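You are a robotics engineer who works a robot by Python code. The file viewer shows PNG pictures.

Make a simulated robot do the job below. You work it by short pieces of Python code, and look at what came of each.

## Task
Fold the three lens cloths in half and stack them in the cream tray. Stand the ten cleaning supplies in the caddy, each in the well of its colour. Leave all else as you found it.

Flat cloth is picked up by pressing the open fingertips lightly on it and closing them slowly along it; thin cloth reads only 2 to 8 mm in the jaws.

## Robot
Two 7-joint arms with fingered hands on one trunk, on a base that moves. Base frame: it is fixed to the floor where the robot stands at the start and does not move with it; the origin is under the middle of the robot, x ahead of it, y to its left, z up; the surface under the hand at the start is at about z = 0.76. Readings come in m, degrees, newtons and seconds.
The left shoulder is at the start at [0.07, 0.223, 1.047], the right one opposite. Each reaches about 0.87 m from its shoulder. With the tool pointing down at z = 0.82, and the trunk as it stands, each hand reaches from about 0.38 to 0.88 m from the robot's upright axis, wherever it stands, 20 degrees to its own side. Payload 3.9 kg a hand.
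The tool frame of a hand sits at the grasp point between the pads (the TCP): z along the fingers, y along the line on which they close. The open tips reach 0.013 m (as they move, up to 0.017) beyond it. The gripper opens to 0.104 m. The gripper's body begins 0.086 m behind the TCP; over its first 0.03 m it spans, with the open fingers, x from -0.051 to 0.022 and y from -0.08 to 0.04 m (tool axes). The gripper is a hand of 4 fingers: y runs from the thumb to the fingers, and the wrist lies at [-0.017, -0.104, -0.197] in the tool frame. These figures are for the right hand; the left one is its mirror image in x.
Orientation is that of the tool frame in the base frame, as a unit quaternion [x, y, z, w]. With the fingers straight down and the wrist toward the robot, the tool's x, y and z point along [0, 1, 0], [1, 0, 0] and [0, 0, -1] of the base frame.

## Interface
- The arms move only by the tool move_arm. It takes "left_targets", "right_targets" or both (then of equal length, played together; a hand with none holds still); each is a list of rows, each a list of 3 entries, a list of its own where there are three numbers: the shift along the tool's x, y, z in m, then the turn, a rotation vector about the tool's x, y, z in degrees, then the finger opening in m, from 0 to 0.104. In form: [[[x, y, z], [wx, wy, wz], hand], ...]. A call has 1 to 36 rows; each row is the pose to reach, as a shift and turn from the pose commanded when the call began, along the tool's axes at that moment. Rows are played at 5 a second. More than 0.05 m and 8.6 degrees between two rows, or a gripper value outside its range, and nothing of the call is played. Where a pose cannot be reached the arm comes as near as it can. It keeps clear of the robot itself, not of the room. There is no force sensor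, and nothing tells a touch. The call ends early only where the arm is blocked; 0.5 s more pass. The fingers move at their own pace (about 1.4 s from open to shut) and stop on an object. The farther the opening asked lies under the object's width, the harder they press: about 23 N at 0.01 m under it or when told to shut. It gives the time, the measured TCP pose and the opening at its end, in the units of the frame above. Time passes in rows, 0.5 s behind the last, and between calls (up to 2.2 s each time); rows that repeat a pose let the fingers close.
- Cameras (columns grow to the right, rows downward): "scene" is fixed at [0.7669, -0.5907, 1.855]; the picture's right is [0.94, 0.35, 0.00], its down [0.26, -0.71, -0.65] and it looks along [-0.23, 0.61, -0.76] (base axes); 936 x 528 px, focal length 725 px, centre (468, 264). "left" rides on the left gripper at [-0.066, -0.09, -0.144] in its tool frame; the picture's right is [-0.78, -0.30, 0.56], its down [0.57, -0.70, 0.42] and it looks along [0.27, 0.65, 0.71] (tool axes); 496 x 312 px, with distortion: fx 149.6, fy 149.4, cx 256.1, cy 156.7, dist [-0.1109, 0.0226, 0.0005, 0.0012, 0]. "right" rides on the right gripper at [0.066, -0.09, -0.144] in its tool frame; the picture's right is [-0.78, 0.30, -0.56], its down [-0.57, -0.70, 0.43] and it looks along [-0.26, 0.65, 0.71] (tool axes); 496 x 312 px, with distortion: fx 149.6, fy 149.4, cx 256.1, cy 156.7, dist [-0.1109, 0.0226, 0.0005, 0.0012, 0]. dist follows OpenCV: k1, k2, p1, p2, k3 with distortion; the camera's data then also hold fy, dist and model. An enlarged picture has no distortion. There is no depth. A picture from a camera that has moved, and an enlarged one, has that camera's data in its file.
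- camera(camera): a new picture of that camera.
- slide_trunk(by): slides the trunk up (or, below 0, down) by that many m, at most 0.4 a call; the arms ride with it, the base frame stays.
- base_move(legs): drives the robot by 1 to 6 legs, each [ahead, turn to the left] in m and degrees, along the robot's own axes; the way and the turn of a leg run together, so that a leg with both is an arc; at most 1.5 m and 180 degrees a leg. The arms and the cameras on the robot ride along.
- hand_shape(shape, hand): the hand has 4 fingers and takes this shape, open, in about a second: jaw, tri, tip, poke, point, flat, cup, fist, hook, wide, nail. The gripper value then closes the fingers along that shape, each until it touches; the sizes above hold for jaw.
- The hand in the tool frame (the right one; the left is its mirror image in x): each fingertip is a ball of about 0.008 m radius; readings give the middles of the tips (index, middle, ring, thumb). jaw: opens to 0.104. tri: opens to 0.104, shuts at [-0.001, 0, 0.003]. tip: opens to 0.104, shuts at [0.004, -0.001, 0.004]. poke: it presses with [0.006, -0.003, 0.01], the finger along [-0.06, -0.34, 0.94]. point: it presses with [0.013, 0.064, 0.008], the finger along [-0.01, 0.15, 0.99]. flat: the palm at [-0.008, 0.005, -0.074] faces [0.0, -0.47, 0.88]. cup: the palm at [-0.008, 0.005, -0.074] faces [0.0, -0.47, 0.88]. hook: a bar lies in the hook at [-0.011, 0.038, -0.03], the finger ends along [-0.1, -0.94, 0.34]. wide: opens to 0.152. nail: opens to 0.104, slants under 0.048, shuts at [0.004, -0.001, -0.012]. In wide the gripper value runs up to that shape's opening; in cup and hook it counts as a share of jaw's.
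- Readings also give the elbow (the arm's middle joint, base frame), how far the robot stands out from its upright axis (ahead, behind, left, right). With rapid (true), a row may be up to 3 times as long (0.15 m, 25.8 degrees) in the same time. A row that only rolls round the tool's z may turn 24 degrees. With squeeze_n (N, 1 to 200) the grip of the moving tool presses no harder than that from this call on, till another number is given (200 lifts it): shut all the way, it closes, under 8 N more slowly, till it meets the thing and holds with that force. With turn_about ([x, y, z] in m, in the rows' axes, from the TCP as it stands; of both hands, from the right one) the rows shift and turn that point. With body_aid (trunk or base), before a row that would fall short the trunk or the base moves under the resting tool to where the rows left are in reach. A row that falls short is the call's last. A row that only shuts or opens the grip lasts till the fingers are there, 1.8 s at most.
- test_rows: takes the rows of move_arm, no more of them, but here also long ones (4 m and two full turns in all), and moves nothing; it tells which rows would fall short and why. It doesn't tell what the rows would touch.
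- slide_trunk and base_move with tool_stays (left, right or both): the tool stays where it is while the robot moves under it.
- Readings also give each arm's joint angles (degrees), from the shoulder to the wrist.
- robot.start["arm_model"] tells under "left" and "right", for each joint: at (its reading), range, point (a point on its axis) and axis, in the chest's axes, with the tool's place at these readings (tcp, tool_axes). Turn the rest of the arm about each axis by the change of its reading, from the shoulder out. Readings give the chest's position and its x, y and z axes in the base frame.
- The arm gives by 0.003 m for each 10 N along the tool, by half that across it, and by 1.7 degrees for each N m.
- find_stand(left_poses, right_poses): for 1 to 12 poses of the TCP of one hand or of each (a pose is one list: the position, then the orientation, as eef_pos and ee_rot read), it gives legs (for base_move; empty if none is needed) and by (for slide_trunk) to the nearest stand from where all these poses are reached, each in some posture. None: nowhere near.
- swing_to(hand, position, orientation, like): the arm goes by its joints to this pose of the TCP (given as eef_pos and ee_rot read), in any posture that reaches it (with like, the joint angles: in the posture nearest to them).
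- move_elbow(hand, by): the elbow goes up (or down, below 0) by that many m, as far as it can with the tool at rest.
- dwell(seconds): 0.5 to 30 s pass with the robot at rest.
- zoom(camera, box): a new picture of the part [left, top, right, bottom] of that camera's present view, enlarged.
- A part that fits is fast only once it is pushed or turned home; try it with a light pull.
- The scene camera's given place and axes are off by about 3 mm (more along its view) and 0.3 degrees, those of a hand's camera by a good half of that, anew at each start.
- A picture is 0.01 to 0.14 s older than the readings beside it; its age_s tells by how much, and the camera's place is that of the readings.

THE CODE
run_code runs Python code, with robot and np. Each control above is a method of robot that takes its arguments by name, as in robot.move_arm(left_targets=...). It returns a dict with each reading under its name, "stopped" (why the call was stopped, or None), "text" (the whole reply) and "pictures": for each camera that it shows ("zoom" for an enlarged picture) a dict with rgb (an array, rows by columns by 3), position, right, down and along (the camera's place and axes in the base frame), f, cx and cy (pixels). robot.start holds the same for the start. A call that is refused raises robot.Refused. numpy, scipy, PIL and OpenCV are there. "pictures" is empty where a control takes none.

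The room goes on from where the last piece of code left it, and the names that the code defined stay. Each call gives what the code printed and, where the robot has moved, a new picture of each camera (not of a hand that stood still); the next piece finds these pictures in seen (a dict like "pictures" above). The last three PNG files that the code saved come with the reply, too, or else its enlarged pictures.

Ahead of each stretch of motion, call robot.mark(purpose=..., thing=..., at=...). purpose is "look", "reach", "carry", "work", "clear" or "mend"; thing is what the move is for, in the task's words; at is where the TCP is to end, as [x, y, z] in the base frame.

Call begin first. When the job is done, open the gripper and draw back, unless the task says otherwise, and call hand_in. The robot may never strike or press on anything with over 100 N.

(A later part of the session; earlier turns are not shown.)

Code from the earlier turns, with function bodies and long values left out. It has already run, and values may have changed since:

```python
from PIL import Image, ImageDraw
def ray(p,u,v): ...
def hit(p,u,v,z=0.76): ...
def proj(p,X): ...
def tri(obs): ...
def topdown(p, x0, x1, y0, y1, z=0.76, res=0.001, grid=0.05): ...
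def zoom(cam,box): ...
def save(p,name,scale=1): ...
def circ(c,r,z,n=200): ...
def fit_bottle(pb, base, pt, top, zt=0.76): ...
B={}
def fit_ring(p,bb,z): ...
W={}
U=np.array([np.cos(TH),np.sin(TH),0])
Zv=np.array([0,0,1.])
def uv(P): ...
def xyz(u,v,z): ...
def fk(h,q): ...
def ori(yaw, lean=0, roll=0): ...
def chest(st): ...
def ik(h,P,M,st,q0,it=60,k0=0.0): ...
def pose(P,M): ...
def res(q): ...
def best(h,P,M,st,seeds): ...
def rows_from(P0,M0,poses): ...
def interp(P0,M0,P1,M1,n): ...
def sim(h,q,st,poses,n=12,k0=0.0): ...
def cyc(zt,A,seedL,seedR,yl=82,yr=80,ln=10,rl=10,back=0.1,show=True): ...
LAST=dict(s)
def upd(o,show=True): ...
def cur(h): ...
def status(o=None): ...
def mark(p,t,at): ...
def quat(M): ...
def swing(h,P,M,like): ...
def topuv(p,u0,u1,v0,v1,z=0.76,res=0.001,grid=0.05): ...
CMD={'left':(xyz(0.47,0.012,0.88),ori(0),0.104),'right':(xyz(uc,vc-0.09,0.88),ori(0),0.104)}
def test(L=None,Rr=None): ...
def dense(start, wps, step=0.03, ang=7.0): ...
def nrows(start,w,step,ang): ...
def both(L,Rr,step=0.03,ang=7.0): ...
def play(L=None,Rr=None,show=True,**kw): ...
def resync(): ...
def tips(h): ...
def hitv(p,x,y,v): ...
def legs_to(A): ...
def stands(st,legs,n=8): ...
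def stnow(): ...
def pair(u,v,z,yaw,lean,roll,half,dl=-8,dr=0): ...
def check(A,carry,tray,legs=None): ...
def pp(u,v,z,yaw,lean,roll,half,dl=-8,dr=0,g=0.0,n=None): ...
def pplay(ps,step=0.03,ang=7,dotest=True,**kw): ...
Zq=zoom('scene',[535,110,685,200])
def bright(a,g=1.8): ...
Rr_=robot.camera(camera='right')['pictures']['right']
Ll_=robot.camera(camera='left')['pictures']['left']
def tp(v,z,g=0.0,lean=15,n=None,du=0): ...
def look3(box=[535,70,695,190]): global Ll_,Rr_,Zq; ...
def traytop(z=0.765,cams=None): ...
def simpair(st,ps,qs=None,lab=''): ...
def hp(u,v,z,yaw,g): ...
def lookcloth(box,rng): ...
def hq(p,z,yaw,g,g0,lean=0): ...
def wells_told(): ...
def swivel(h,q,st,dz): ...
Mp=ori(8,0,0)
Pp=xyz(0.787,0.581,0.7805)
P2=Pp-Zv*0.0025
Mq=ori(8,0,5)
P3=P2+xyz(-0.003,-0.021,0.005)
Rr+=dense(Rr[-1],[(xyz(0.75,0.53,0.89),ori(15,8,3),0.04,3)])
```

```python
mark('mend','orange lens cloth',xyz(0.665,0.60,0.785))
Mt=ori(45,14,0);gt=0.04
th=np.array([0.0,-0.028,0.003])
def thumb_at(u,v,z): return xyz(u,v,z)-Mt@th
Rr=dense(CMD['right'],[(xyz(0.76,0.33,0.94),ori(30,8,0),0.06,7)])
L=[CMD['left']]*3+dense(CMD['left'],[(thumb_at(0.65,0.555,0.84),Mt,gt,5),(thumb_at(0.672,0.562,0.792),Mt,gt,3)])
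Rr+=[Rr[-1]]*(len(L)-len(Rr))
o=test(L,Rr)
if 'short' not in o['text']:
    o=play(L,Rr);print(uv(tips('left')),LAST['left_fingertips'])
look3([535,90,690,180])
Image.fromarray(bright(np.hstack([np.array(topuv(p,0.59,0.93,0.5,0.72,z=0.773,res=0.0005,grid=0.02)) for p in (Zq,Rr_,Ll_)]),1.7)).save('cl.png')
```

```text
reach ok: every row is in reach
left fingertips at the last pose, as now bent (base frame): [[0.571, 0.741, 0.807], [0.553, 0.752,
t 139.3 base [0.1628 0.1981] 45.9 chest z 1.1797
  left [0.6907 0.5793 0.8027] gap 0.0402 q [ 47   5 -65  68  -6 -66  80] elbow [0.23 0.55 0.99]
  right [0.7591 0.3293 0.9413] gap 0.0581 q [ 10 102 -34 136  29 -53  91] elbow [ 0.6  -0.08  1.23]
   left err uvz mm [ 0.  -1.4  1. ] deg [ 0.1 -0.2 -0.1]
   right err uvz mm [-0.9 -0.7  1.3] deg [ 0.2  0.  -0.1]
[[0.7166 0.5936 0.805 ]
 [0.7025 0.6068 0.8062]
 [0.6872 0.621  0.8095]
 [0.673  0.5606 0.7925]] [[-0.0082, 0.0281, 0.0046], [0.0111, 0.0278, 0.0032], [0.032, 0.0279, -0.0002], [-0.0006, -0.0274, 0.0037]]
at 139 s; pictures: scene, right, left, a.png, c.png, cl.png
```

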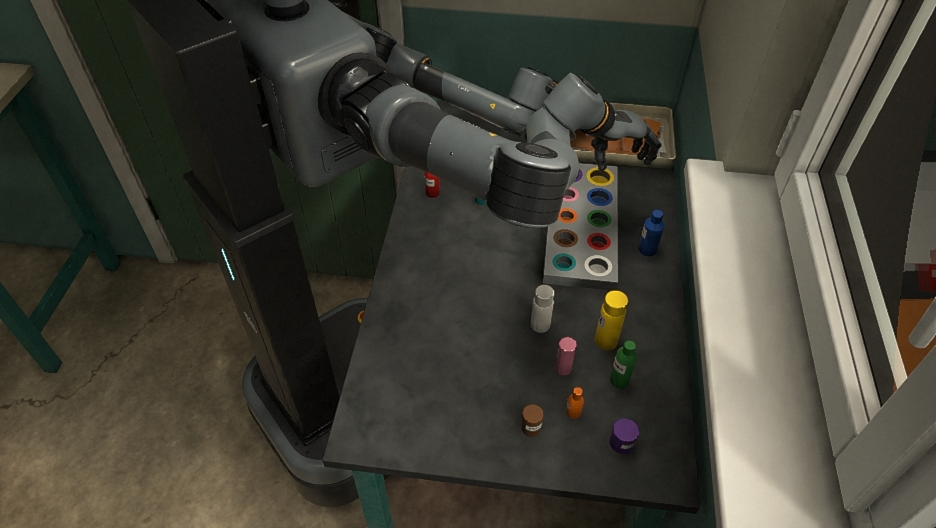

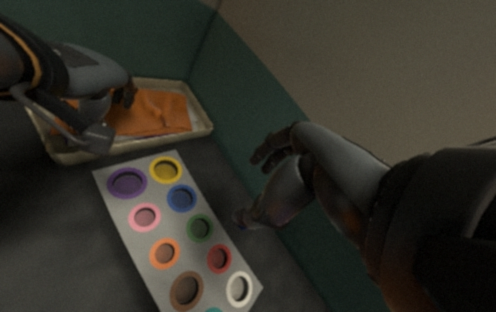

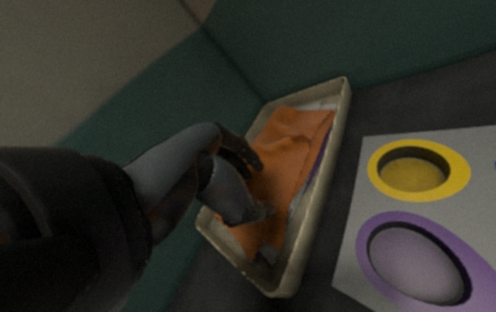

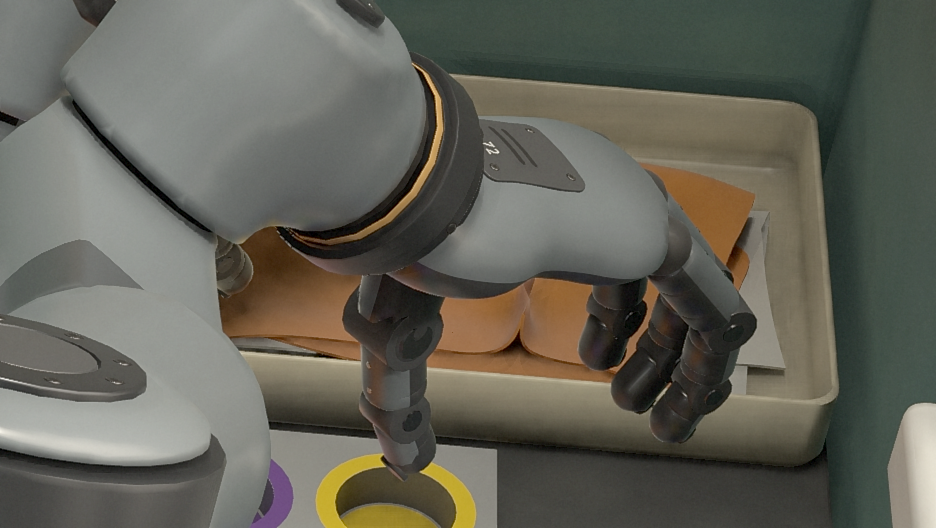

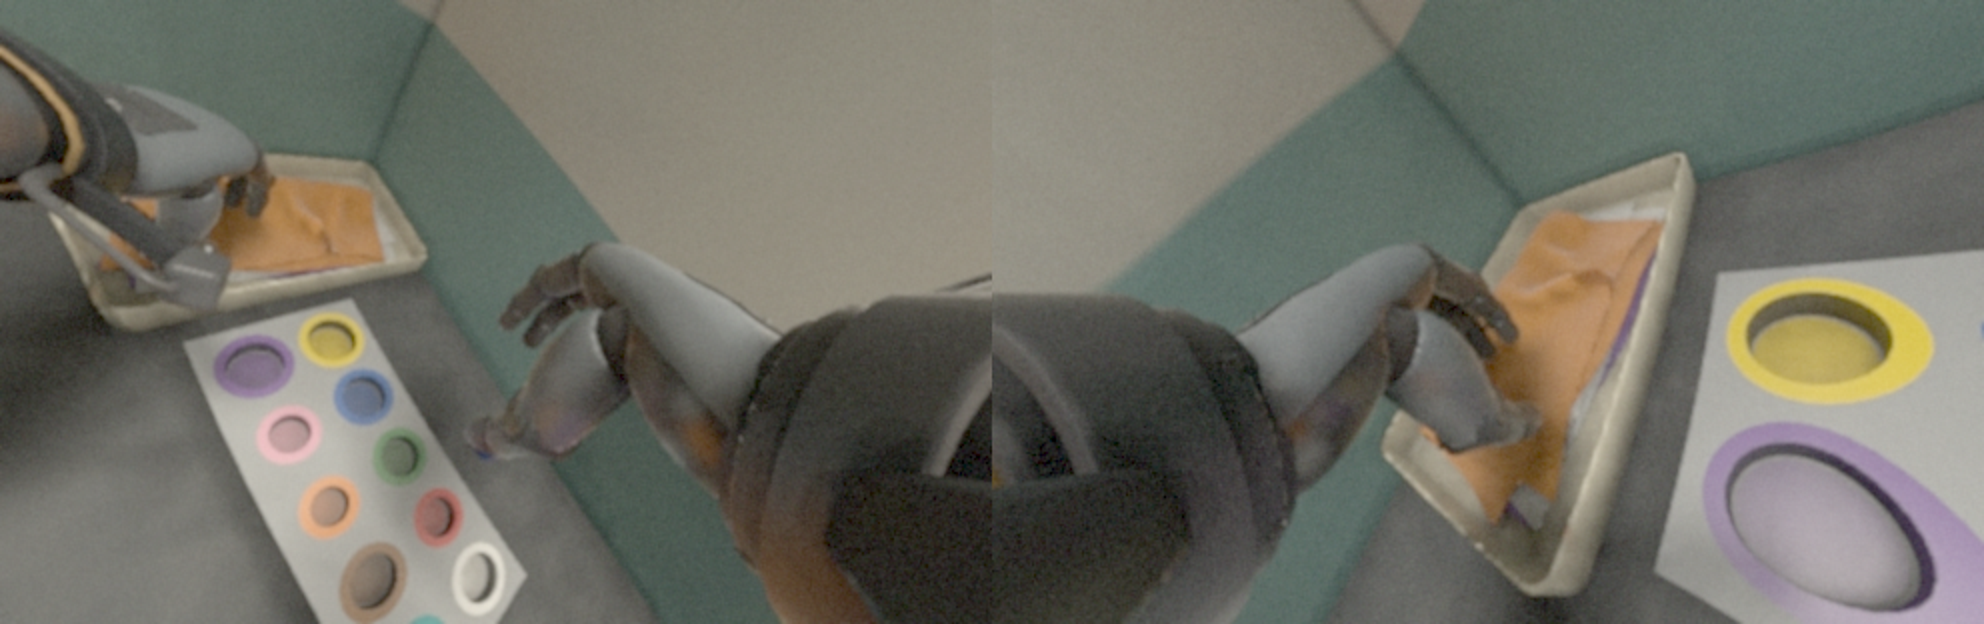

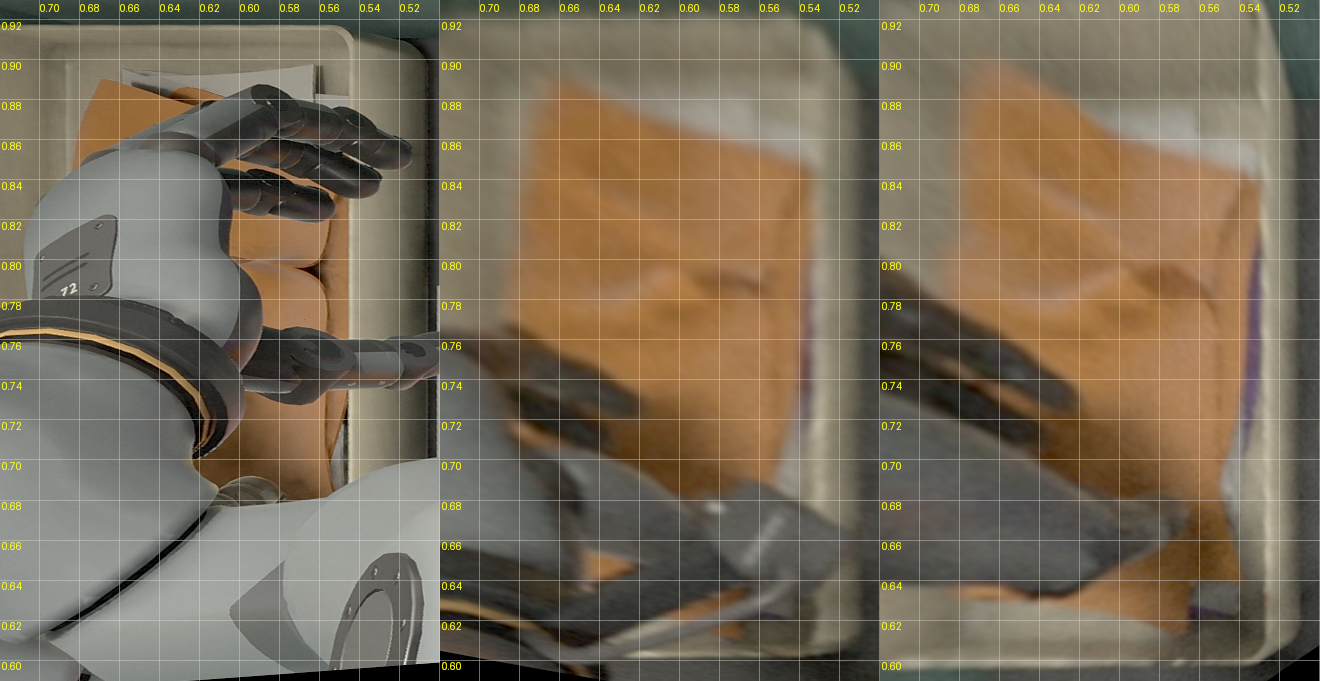

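```python
zt_=0.776
L=[(thumb_at(0.668,0.561,0.783),Mt,gt),(thumb_at(0.667,0.561,zt_),Mt,gt),(thumb_at(0.665,0.563,zt_),Mt,gt),(thumb_at(0.662,0.5655,zt_),Mt,gt),(thumb_at(0.659,0.568,zt_),Mt,gt)]
Lb=Ll_
o=play(L,None);print(uv(tips('left')))
def lookL():
    global Ll_,Rr_
    Ll_=robot.camera(camera='left')['pictures']['left'];z_=zoom('left',[200,160,320,300]);Rr_=robot.camera(camera='right')['pictures']['right']
    save(bright(z_['rgb'],2),'c.png',2)
    Image.fromarray(bright(np.hstack([np.array(topuv(p,0.59,0.93,0.5,0.72,z=0.773,res=0.0005,grid=0.02)) for p in (Lb,Ll_,Rr_)]),1.9)).save('cl.png')
lookL()
```

```text
t 140.7 base [0.1628 0.1981] 45.9 chest z 1.1797
  left [0.6779 0.5852 0.7865] gap 0.0402 q [ 44   7 -66  69  -7 -64  80] elbow [0.22 0.55 0.98]
  right [0.7591 0.3293 0.9413] gap 0.0581 q [ 10 102 -34 136  29 -53  91] elbow [ 0.6  -0.08  1.23]
   left err uvz mm [ 0.2 -1.5  0.8] deg [ 0.1 -0.3  0. ]
[[0.7038 0.5994 0.7888]
 [0.6897 0.6126 0.79  ]
 [0.6744 0.6269 0.7933]
 [0.6601 0.5666 0.7763]]
at 141 s; pictures: scene, left, c.png, cl.png
```

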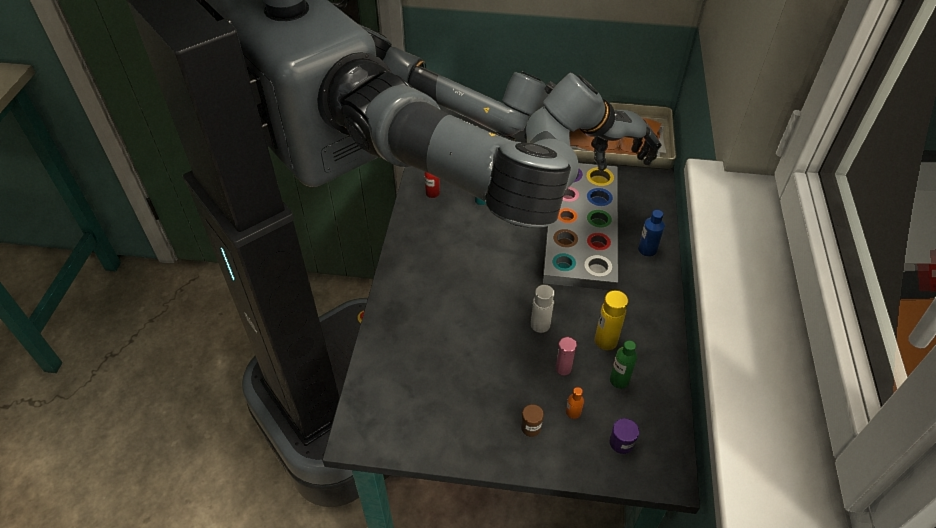

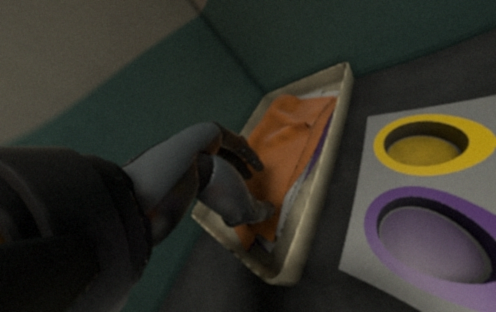

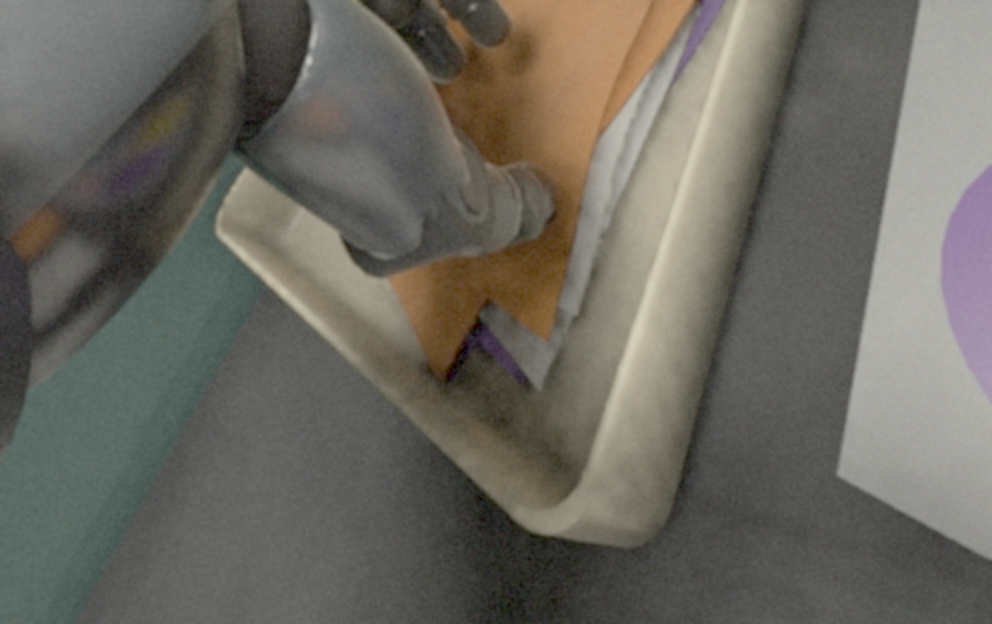

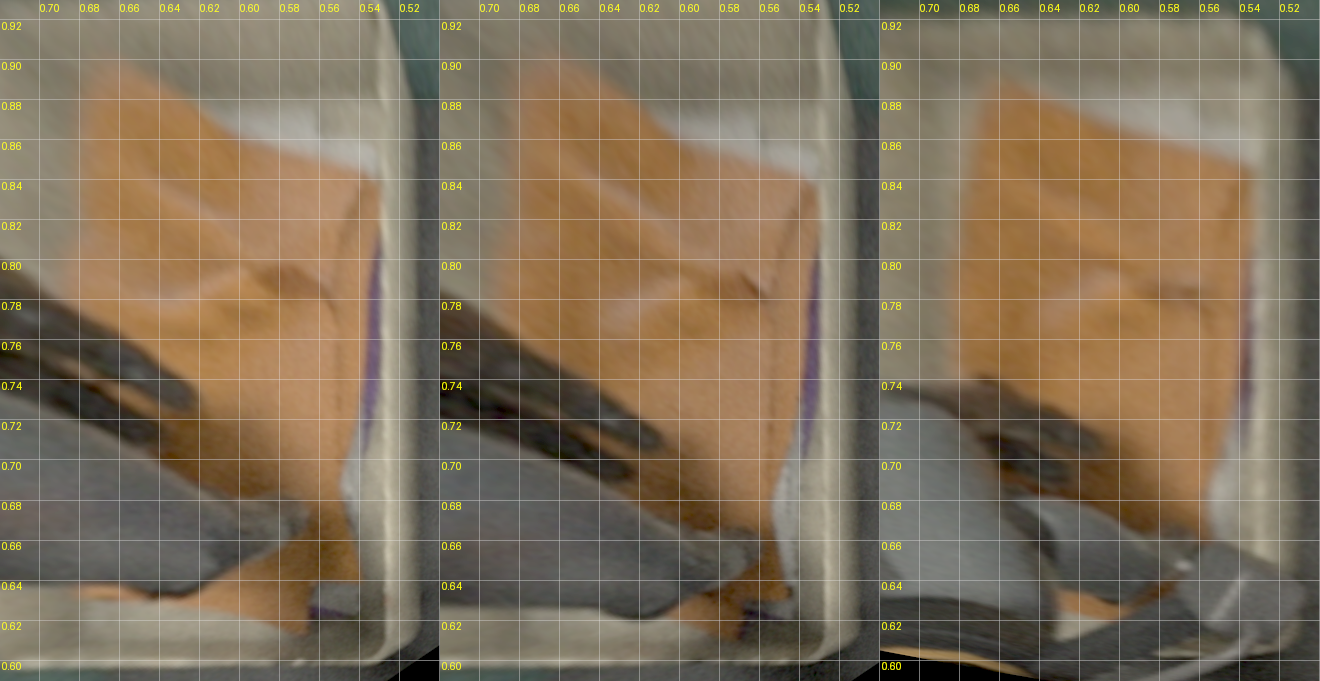

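```python
zt_=0.7762
L=[(thumb_at(0.659-0.009*t,0.568+0.014*t,zt_),Mt,gt) for t in (0.25,0.5,0.75,1.0)]
L+=[(thumb_at(0.650,0.582,zt_+d),Mt,gt) for d in (0.008,0.025)]
Lb=Ll_
o=play(L,None)
mark('clear','orange lens cloth',xyz(0.62,0.53,0.90))
o=play(dense(CMD['left'],[(xyz(0.63,0.54,0.885),ori(45,16,0),0.05,4)]),None)
lookL()
```

```text
t 142.3 base [0.1628 0.1981] 45.9 chest z 1.1799
  left [0.6687 0.6    0.812 ] gap 0.0402 q [ 44  11 -64  75  -5 -67  78] elbow [0.21 0.56 0.98]
  right [0.759  0.3293 0.9413] gap 0.0581 q [ 10 102 -34 136  29 -53  91] elbow [ 0.6  -0.08  1.23]
   left err uvz mm [ 0.  -0.7  1.1] deg [-0.1 -0.3  0.1]
t 143.6 base [0.1628 0.1981] 45.9 chest z 1.1794
  left [0.629  0.5385 0.8862] gap 0.048 q [ 42  13 -64  96  -8 -84  76] elbow [0.19 0.57 0.97]
  right [0.7592 0.3293 0.9414] gap 0.0581 q [ 10 102 -34 136  30 -53  91] elbow [ 0.6  -0.08  1.23]
   left err uvz mm [-1.  -1.5  1.2] deg [-0.  -0.   0.1]
at 144 s; pictures: scene, left, c.png, cl.png
```

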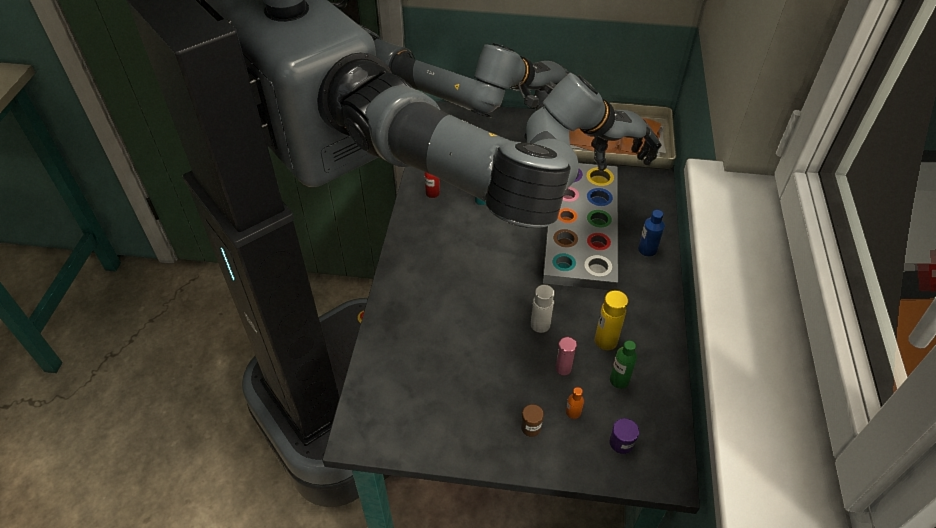

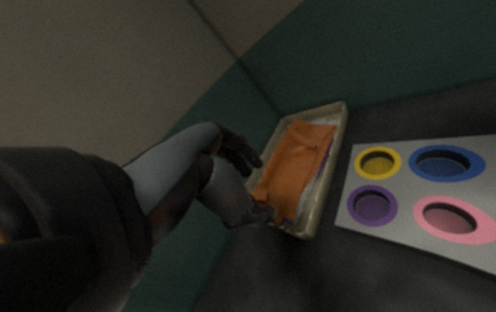

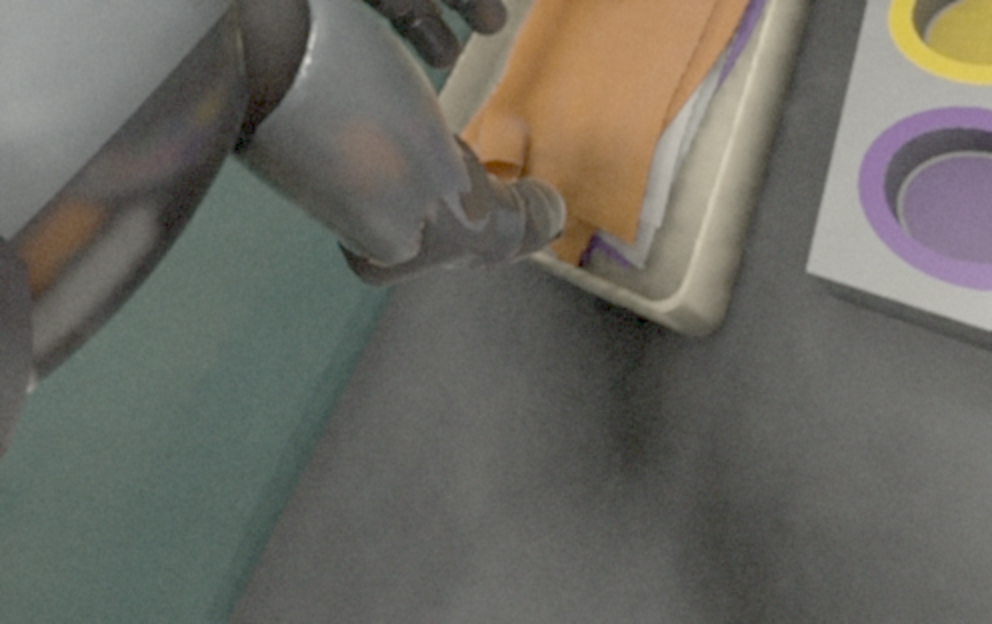

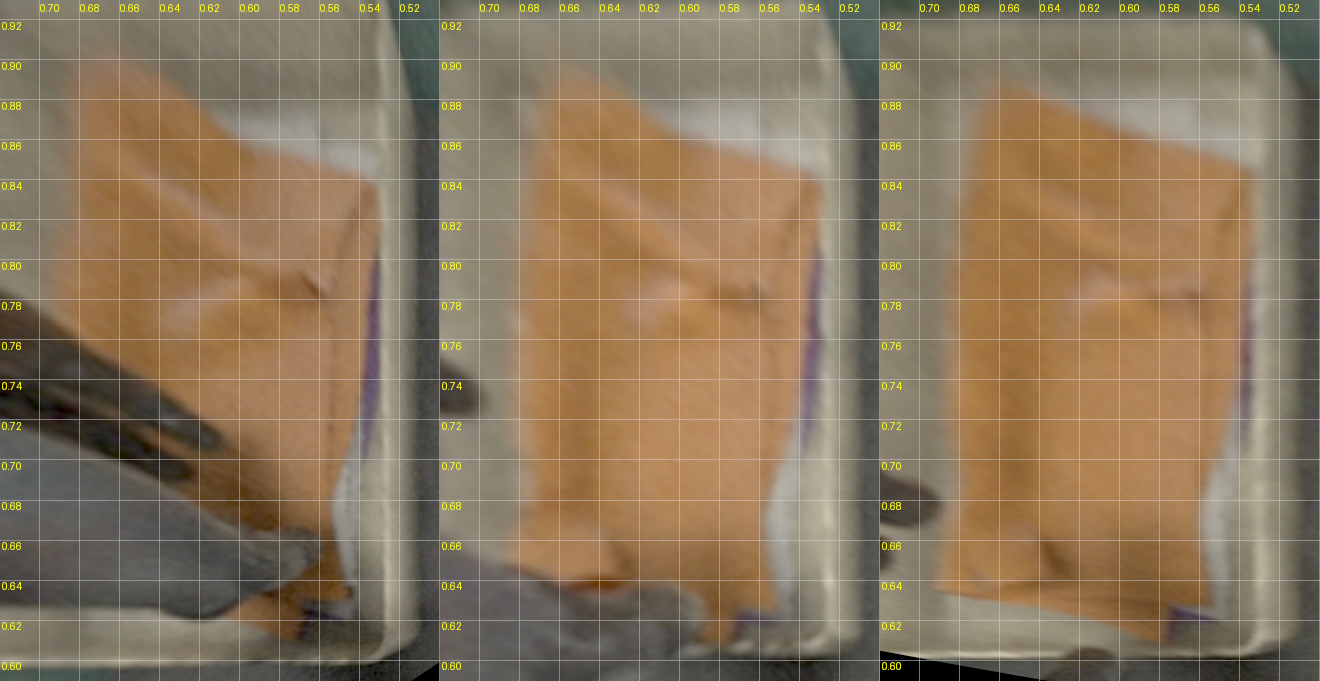

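```python
BU={k:uv([B[k][0],B[k][1],0])[:2] for k in B};WU={k:uv([W[k][0],W[k][1],0])[:2] for k in W}
for k in WU: WU[k]=np.array([0.6822 if WU[k][0]<0.7 else 0.7483,WU[k][1]])
GH={'purple':0.033,'pink':0.062,'orange':0.04,'brown':0.037,'teal':0.048,'yellow':0.09,'blue':0.068,'green':0.072,'red':0.055,'white':0.072}
OFF=np.array([-0.008,-0.005])
def at(p,z): return xyz(p[0]+OFF[0],p[1]+OFF[1],z)
st=stnow()
for legs in ([[-0.06,-30.0]],[[-0.10,-28.0]]):
    SB=stands(st,legs)[-1];print(np.round(SB,3))
    q=swivel('right',LAST['right_joint angles'],st,-0.14)
    for k in ['purple','pink','orange','brown','yellow','blue','green','white']:
        yp=35 if k=='blue' else 0
        q,w,E=sim('right',q,SB,[(at(BU[k],0.95),ori(yp)),(at(BU[k],0.76+GH[k]),ori(yp))],n=6);s1=(round(w,3),q.round().astype(int).tolist(),E[-1].round(2).tolist())
        q,w,E=sim('right',q,SB,[(at(BU[k],0.97),ori(yp)),(at(WU[k],0.97),ori(12)),(at(WU[k],0.765+GH[k]),ori(12))],n=6);print(k,s1,'|',round(w,3),q.round().astype(int).tolist(),E[-1].round(2).tolist())
    for k,yp in (('teal',-20),('red',-50),('red',-20)):
        q=LAST['left_joint angles']
        q,w,E=sim('left',q,SB,[(xyz(0.5,0.5,0.93),ori(0)),(at(BU[k],0.92),ori(yp)),(at(BU[k],0.76+GH[k]),ori(yp))],n=6);s1=(round(w,3),q.round().astype(int).tolist(),E[-1].round(2).tolist(),E[:,1].max())
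        q,w,E=sim('left',q,SB,[(at(BU[k],0.93),ori(yp)),(at(WU[k],0.93),ori(-10)),(at(WU[k],0.765+GH[k]),ori(-10))],n=6);print('L',k,s1,'|',round(w,3),q.round().astype(int).tolist(),E[-1].round(2).tolist())
    for k,yp in (('teal',50),('red',80)):
        q=[30,40,-40,100,20,-60,40]
        q,w,E=sim('right',q,SB,[(xyz(0.68,0.25,0.93),ori(10)),(at(BU[k],0.92),ori(yp)),(at(BU[k],0.76+GH[k]),ori(yp))],n=6);print('R',k,round(w,3),q.round().astype(int).tolist(),E[-1].round(2).tolist())
```

```text
[ 0.112  0.168 15.9    1.179]
purple (np.float64(0.0), [2, 66, -18, 94, 41, -46, 39], [0.35, -0.27, 1.05]) | 0.0 [59, 9, -74, 69, 22, -73, 84] [0.48, 0.07, 1.03]
pink (np.float64(0.0), [8, 87, -43, 124, 23, -51, 83], [0.36, -0.29, 1.15]) | 0.0 [56, 23, -74, 89, 23, -78, 85] [0.51, 0.0, 1.04]
orange (np.float64(0.0), [12, 96, -55, 114, 23, -32, 88], [0.36, -0.29, 1.19]) | 0.0 [50, 34, -74, 98, 20, -75, 86] [0.5, -0.06, 1.03]
brown (np.float64(0.0), [31, 110, -89, 119, -8, -22, 120], [0.34, -0.29, 1.26]) | 0.015 [41, 43, -68, 107, 17, -74, 81] [0.48, -0.12, 1.02]
yellow (np.float64(0.0), [30, 72, -51, 113, 32, -61, 75], [0.42, -0.24, 1.1]) | 0.0 [69, 10, -73, 62, 33, -69, 78] [0.51, 0.09, 1.08]
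blue (np.float64(0.0), [59, 37, -67, 71, 50, -46, 35], [0.52, -0.05, 1.08]) | 0.0 [64, 23, -76, 77, 31, -69, 81] [0.52, 0.02, 1.07]
green (np.float64(0.0), [35, 83, -62, 107, 37, -45, 75], [0.42, -0.26, 1.15]) | 0.0 [60, 35, -76, 90, 31, -69, 82] [0.52, -0.05, 1.08]
white (np.float64(0.031), [25, 82, -62, 133, 18, -66, 95], [0.4, -0.27, 1.13]) | 0.031 [42, 52, -61, 106, 27, -68, 72] [0.48, -0.16, 1.06]
L teal (np.float64(0.024), [-4, 33, -37, 132, 16, -70, 14], [0.08, 0.54, 0.93], np.float64(0.6656)) | 0.013 [32, 1, -51, 86, 4, -72, 37] [0.29, 0.42, 0.94]
L red (np.float64(0.099), [-30, -21, -17, 141, 11, -104, -68], [0.06, 0.26, 0.93], np.float64(0.6656)) | 0.088 [32, -19, -18, 70, -9, -67, 7] [0.3, 0.33, 0.96]
L red (np.float64(0.123), [-46, -21, -31, 142, -5, -80, -46], [0.01, 0.23, 0.97], np.float64(0.6656)) | 0.127 [32, -19, -17, 70, -9, -67, 7] [0.3, 0.33, 0.96]
R teal 0.0 [28, 25, -68, 117, 7, -74, 50] [0.41, -0.07, 0.95]
R red 0.0 [28, 27, -75, 126, 16, -69, 29] [0.41, -0.08, 0.95]
[ 0.079  0.146 17.9    1.179]
purple (np.float64(0.0), [8, 64, -21, 89, 41, -47, 39], [0.35, -0.27, 1.05]) | 0.0 [61, 5, -72, 57, 23, -68, 81] [0.45, 0.09, 1.04]
pink (np.float64(0.0), [9, 80, -40, 119, 26, -55, 78], [0.35, -0.3, 1.12]) | 0.0 [58, 21, -72, 80, 25, -74, 82] [0.48, 0.01, 1.05]
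orange (np.float64(0.0), [11, 90, -49, 110, 28, -36, 80], [0.34, -0.31, 1.16]) | 0.0 [52, 31, -72, 91, 22, -73, 83] [0.48, -0.05, 1.04]
brown (np.float64(0.0), [20, 107, -74, 117, 3, -24, 111], [0.33, -0.31, 1.24]) | 0.0 [44, 41, -67, 100, 19, -72, 80] [0.46, -0.11, 1.03]
yellow (np.float64(0.0), [33, 69, -51, 106, 33, -62, 73], [0.42, -0.24, 1.1]) | 0.0 [72, 4, -73, 46, 37, -63, 73] [0.46, 0.11, 1.09]
blue (np.float64(0.0), [62, 31, -65, 58, 55, -44, 28], [0.5, -0.03, 1.08]) | 0.0 [65, 19, -74, 66, 33, -65, 77] [0.49, 0.03, 1.08]
green (np.float64(0.0), [35, 78, -59, 101, 39, -47, 71], [0.41, -0.26, 1.14]) | 0.0 [61, 32, -74, 81, 33, -66, 78] [0.5, -0.04, 1.08]
white (np.float64(0.0), [31, 79, -65, 128, 21, -66, 94], [0.4, -0.27, 1.13]) | 0.0 [50, 53, -68, 100, 31, -63, 75] [0.48, -0.15, 1.09]
L teal (np.float64(0.0), [16, 51, -50, 127, 26, -59, 30], [0.1, 0.6, 0.99], np.float64(0.6439)) | 0.0 [50, 12, -66, 81, 23, -63, 50] [0.31, 0.45, 1.01]
L red (np.float64(0.076), [-16, 18, -18, 138, 38, -88, -38], [-0.0, 0.44, 0.91], np.float64(0.6483)) | 0.046 [43, -11, -25, 60, 5, -63, 13] [0.3, 0.35, 0.99]
L red (np.float64(0.078), [-32, -20, -23, 139, -2, -85, -43], [0.01, 0.23, 0.93], np.float64(0.6439)) | 0.059 [42, -19, -12, 57, -6, -62, 5] [0.3, 0.32, 0.99]
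R teal 0.0 [30, 24, -65, 111, 11, -73, 48] [0.4, -0.07, 0.95]
R red 0.0 [30, 26, -71, 121, 21, -68, 26] [0.39, -0.08, 0.95]
at 144 s; pictures: none, as the robot has not moved
```

```python
legs=[[-0.10,-28.0]];SB=stands(st,legs)[-1]
q=LAST['right_joint angles']
for k in ['purple','pink','orange','brown','teal','yellow','blue','green','red','white']:
    yp={'blue':35,'teal':50,'red':80,'brown':15,'orange':10}.get(k,0)
    q,w,E=sim('right',q,SB,[(at(BU[k],0.95),ori(yp)),(at(BU[k],0.76+GH[k]),ori(yp))],n=6);s1=(round(w,3),q.round().astype(int).tolist(),E[-1].round(2).tolist())
    q,w,E=sim('right',q,SB,[(at(BU[k],0.97),ori(yp)),(at(WU[k],0.97),ori(12)),(at(WU[k],0.765+GH[k]),ori(12))],n=6);print(k,s1,'|',round(w,3),q.round().astype(int).tolist(),E[-1].round(2).tolist())
for tgt in [(xyz(0.46,0.57,0.96),ori(20,20,0)),(xyz(0.44,0.58,1.0),ori(30,30,0)),(xyz(0.47,0.60,0.98),ori(35,30,0))]:
    q,w,E=sim('left',LAST['left_joint angles'],SB,[tgt]);c,C=chest(SB);p,m,pts,_=fk('left',q);print('  ',round(w,3),q.round(),E[-1].round(2),E[:,1].max(),'wrist',uv(C@pts[5]+c).round(2),'cam',uv(tgt[0]+tgt[1]@np.array([-0.066,-0.09,-0.144])).round(2))
```

```text
purple (np.float64(0.0), [18, 78, -43, 90, 46, -36, 54], [0.37, -0.28, 1.11]) | 0.0 [64, 7, -77, 58, 28, -67, 84] [0.46, 0.08, 1.06]
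pink (np.float64(0.0), [20, 87, -54, 120, 26, -50, 86], [0.36, -0.29, 1.15]) | 0.0 [61, 22, -75, 81, 28, -73, 85] [0.49, 0.01, 1.06]
orange (np.float64(0.0), [20, 94, -61, 109, 30, -25, 75], [0.35, -0.3, 1.19]) | 0.0 [55, 33, -76, 91, 25, -71, 86] [0.49, -0.05, 1.05]
brown (np.float64(0.0), [45, 107, -101, 109, -25, -7, 127], [0.33, -0.3, 1.25]) | 0.0 [51, 44, -76, 101, 24, -69, 86] [0.48, -0.11, 1.06]
teal (np.float64(0.0), [54, 36, -85, 114, 20, -64, 72], [0.48, -0.07, 1.05]) | 0.0 [46, 56, -73, 110, 24, -66, 85] [0.46, -0.17, 1.08]
yellow (np.float64(0.0), [43, 74, -65, 107, 36, -57, 80], [0.43, -0.24, 1.13]) | 0.0 [75, 6, -79, 47, 42, -61, 75] [0.47, 0.11, 1.11]
blue (np.float64(0.0), [65, 33, -73, 58, 59, -41, 31], [0.51, -0.03, 1.1]) | 0.0 [70, 21, -81, 67, 38, -63, 81] [0.5, 0.03, 1.1]
green (np.float64(0.0), [45, 81, -73, 101, 40, -43, 76], [0.42, -0.26, 1.16]) | 0.0 [66, 34, -81, 82, 37, -64, 83] [0.51, -0.04, 1.1]
red (np.float64(0.0), [61, 36, -95, 122, 24, -52, 56], [0.5, -0.06, 1.08]) | 0.0 [63, 45, -83, 91, 35, -60, 85] [0.5, -0.09, 1.11]
white (np.float64(0.0), [47, 83, -82, 129, 22, -62, 102], [0.41, -0.26, 1.17]) | 0.0 [60, 57, -81, 100, 35, -58, 83] [0.49, -0.15, 1.13]
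   0.0 [-17.  76.  -8. 142.  10. -53.  69.] [-0.03  0.64  1.1 ] 0.6411 wrist [0.3  0.53 1.11] cam [0.36 0.46 1.06]
   0.053 [-23.  64.  -6. 142.  -7. -62.  71.] [-0.06  0.6   1.05] 0.6257 wrist [0.28 0.52 1.1 ] cam [0.34 0.45 1.08]
   0.0 [-11.  73. -18. 139.  -9. -66.  85.] [-0.01  0.64  1.08] 0.6387 wrist [0.31 0.51 1.1 ] cam [0.38 0.46 1.06]
at 144 s; pictures: none, as the robot has not moved
```

```python
for tgt in [(xyz(0.50,0.60,0.86),ori(35,10,0)),(xyz(0.52,0.61,0.87),ori(40,12,0)),(xyz(0.52,0.61,0.87),ori(50,12,0)),(xyz(0.54,0.61,0.88),ori(45,15,0))]:
    q,w,E=sim('left',LAST['left_joint angles'],SB,[tgt]);c,C=chest(SB);p,m,pts,_=fk('left',q);print('  ',round(w,3),q.round(),E[-1].round(2),E[:,1].max(),'wrist',uv(C@pts[5]+c).round(2),'cam',uv(tgt[0]+tgt[1]@np.array([-0.066,-0.09,-0.144])).round(2))
```

```text
0.0 [  5.  62. -31. 123.   9. -67.  73.] [0.04 0.63 1.03] 0.6287 wrist [0.38 0.54 1.04] cam [0.44 0.48 0.99]
   0.0 [  9.  58. -32. 120.   6. -72.  75.] [0.06 0.62 1.02] 0.6226 wrist [0.4  0.53 1.04] cam [0.47 0.48 0.99]
   0.0 [ 11.  52. -33. 118.   1. -82.  79.] [0.08 0.61 1.  ] 0.6076 wrist [0.42 0.51 1.04] cam [0.49 0.48 0.99]
   0.0 [ 13.  54. -34. 117.   1. -77.  78.] [0.09 0.61 1.01] 0.614 wrist [0.42 0.51 1.04] cam [0.5  0.48 1.  ]
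at 144 s; pictures: none, as the robot has not moved
```

```python
for dz in (-0.03,-0.05):
  q0=swivel('left',LAST['left_joint angles'],st,dz);print(dz,q0.round())
  for tgt in [(xyz(0.50,0.60,0.86),ori(35,10,0)),(xyz(0.51,0.60,0.86),ori(50,10,0))]:
    q,w,E=sim('left',q0,SB,[tgt]);c,C=chest(SB);p,m,pts,_=fk('left',q);print('  ',round(w,3),q.round(),E[-1].round(2),E[:,1].max(),E[:,2].min(),'wrist',uv(C@pts[5]+c).round(2),'cam',uv(tgt[0]+tgt[1]@np.array([-0.066,-0.09,-0.144])).round(2))
```

```text
-0.03 [ 33.   5. -56.  94. -18. -82.  66.]
   0.0 [ -1.  43. -20. 122.   3. -71.  55.] [0.04 0.57 0.96] 0.5688 0.9274 wrist [0.38 0.54 1.04] cam [0.44 0.48 0.99]
   0.0 [  5.  35. -23. 117.  -8. -83.  65.] [0.08 0.54 0.94] 0.5438 0.9246 wrist [0.41 0.51 1.04] cam [0.49 0.47 0.99]
-0.05 [ 24.  -5. -47.  91. -29. -78.  55.]
   0.0 [ -3.  24. -11. 120.  -4. -73.  38.] [0.06 0.49 0.91] 0.4897 0.899 wrist [0.38 0.54 1.04] cam [0.44 0.48 0.99]
   0.0 [  2.  17. -14. 115. -18. -81.  49.] [0.09 0.47 0.9 ] 0.4659 0.8979 wrist [0.41 0.51 1.04] cam [0.49 0.47 0.99]
at 144 s; pictures: none, as the robot has not moved
```

```python
mark('reach','purple cleaning supply',at(BU['purple'],0.793))
o=upd(robot.move_elbow(hand='left',by=-0.035),False)
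o=upd(robot.base_move(legs=[[-0.10,-28.0]]));resync()
o=upd(robot.hand_shape(shape='tri',hand='right'),False);print(LAST['right_fingertips'],LAST['right_finger_gap'])
L=dense(CMD['left'],[(xyz(0.505,0.595,0.87),ori(42,10,0),0.05,10)])
Rr=dense(CMD['right'],[(at(BU['purple'],0.93)-0.02*U,ori(3),0.07,6),(at(BU['purple'],0.86),ori(0),0.07,4)])
o=test(L,Rr)
if 'short' not in o['text']:
    o=play(L,Rr);print(LAST['right_fingertips'])
look3([540,330,680,470])
```

```text
t 147.0 base [0.0797 0.1482] 17.1 chest z 1.1795
  left [0.6507 0.2219 0.8858] gap 0.0484 q [ 33   6 -56  94 -17 -82  66] elbow [0.25 0.42 0.94]
  right [ 0.6645 -0.0241  0.9408] gap 0.0581 q [ 10 102 -34 136  30 -53  90] elbow [ 0.33 -0.31  1.23]
[[0.0121, 0.0567, 0.0032], [-0.0114, 0.0595, 0.0042], [-0.0301, -0.0071, -0.0505], [-0.0003, -0.0587, 0.0028]] 0.101
reach ok: every row is in reach
left fingertips at the last pose, as now bent (base frame): [[0.387, 0.713, 0.872], [0.37, 0.725, 
t 150.5 base [0.0797 0.1482] 17.1 chest z 1.1802
  left [0.5045 0.5949 0.8706] gap 0.0484 q [  1  42 -22 122  -1 -78  62] elbow [0.06 0.57 0.96]
  right [ 0.7863 -0.168   0.8595] gap 0.0718 q [ 20  85 -40  97  54 -41  51] elbow [ 0.36 -0.29  1.15]
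   left err uvz mm [-0.5 -0.1  0.6] deg [-0.  -0.1  0.2]
   right err uvz mm [-0.8 -0.3 -0.5] deg [ 0.1  0.2 -0.1]
[[0.0104, 0.043, 0.0041], [-0.0107, 0.0437, 0.0034], [-0.03, -0.0073, -0.0534], [-0.0007, -0.043, 0.0031]]
at 151 s; pictures: scene, right, left, a.png, c.png
```

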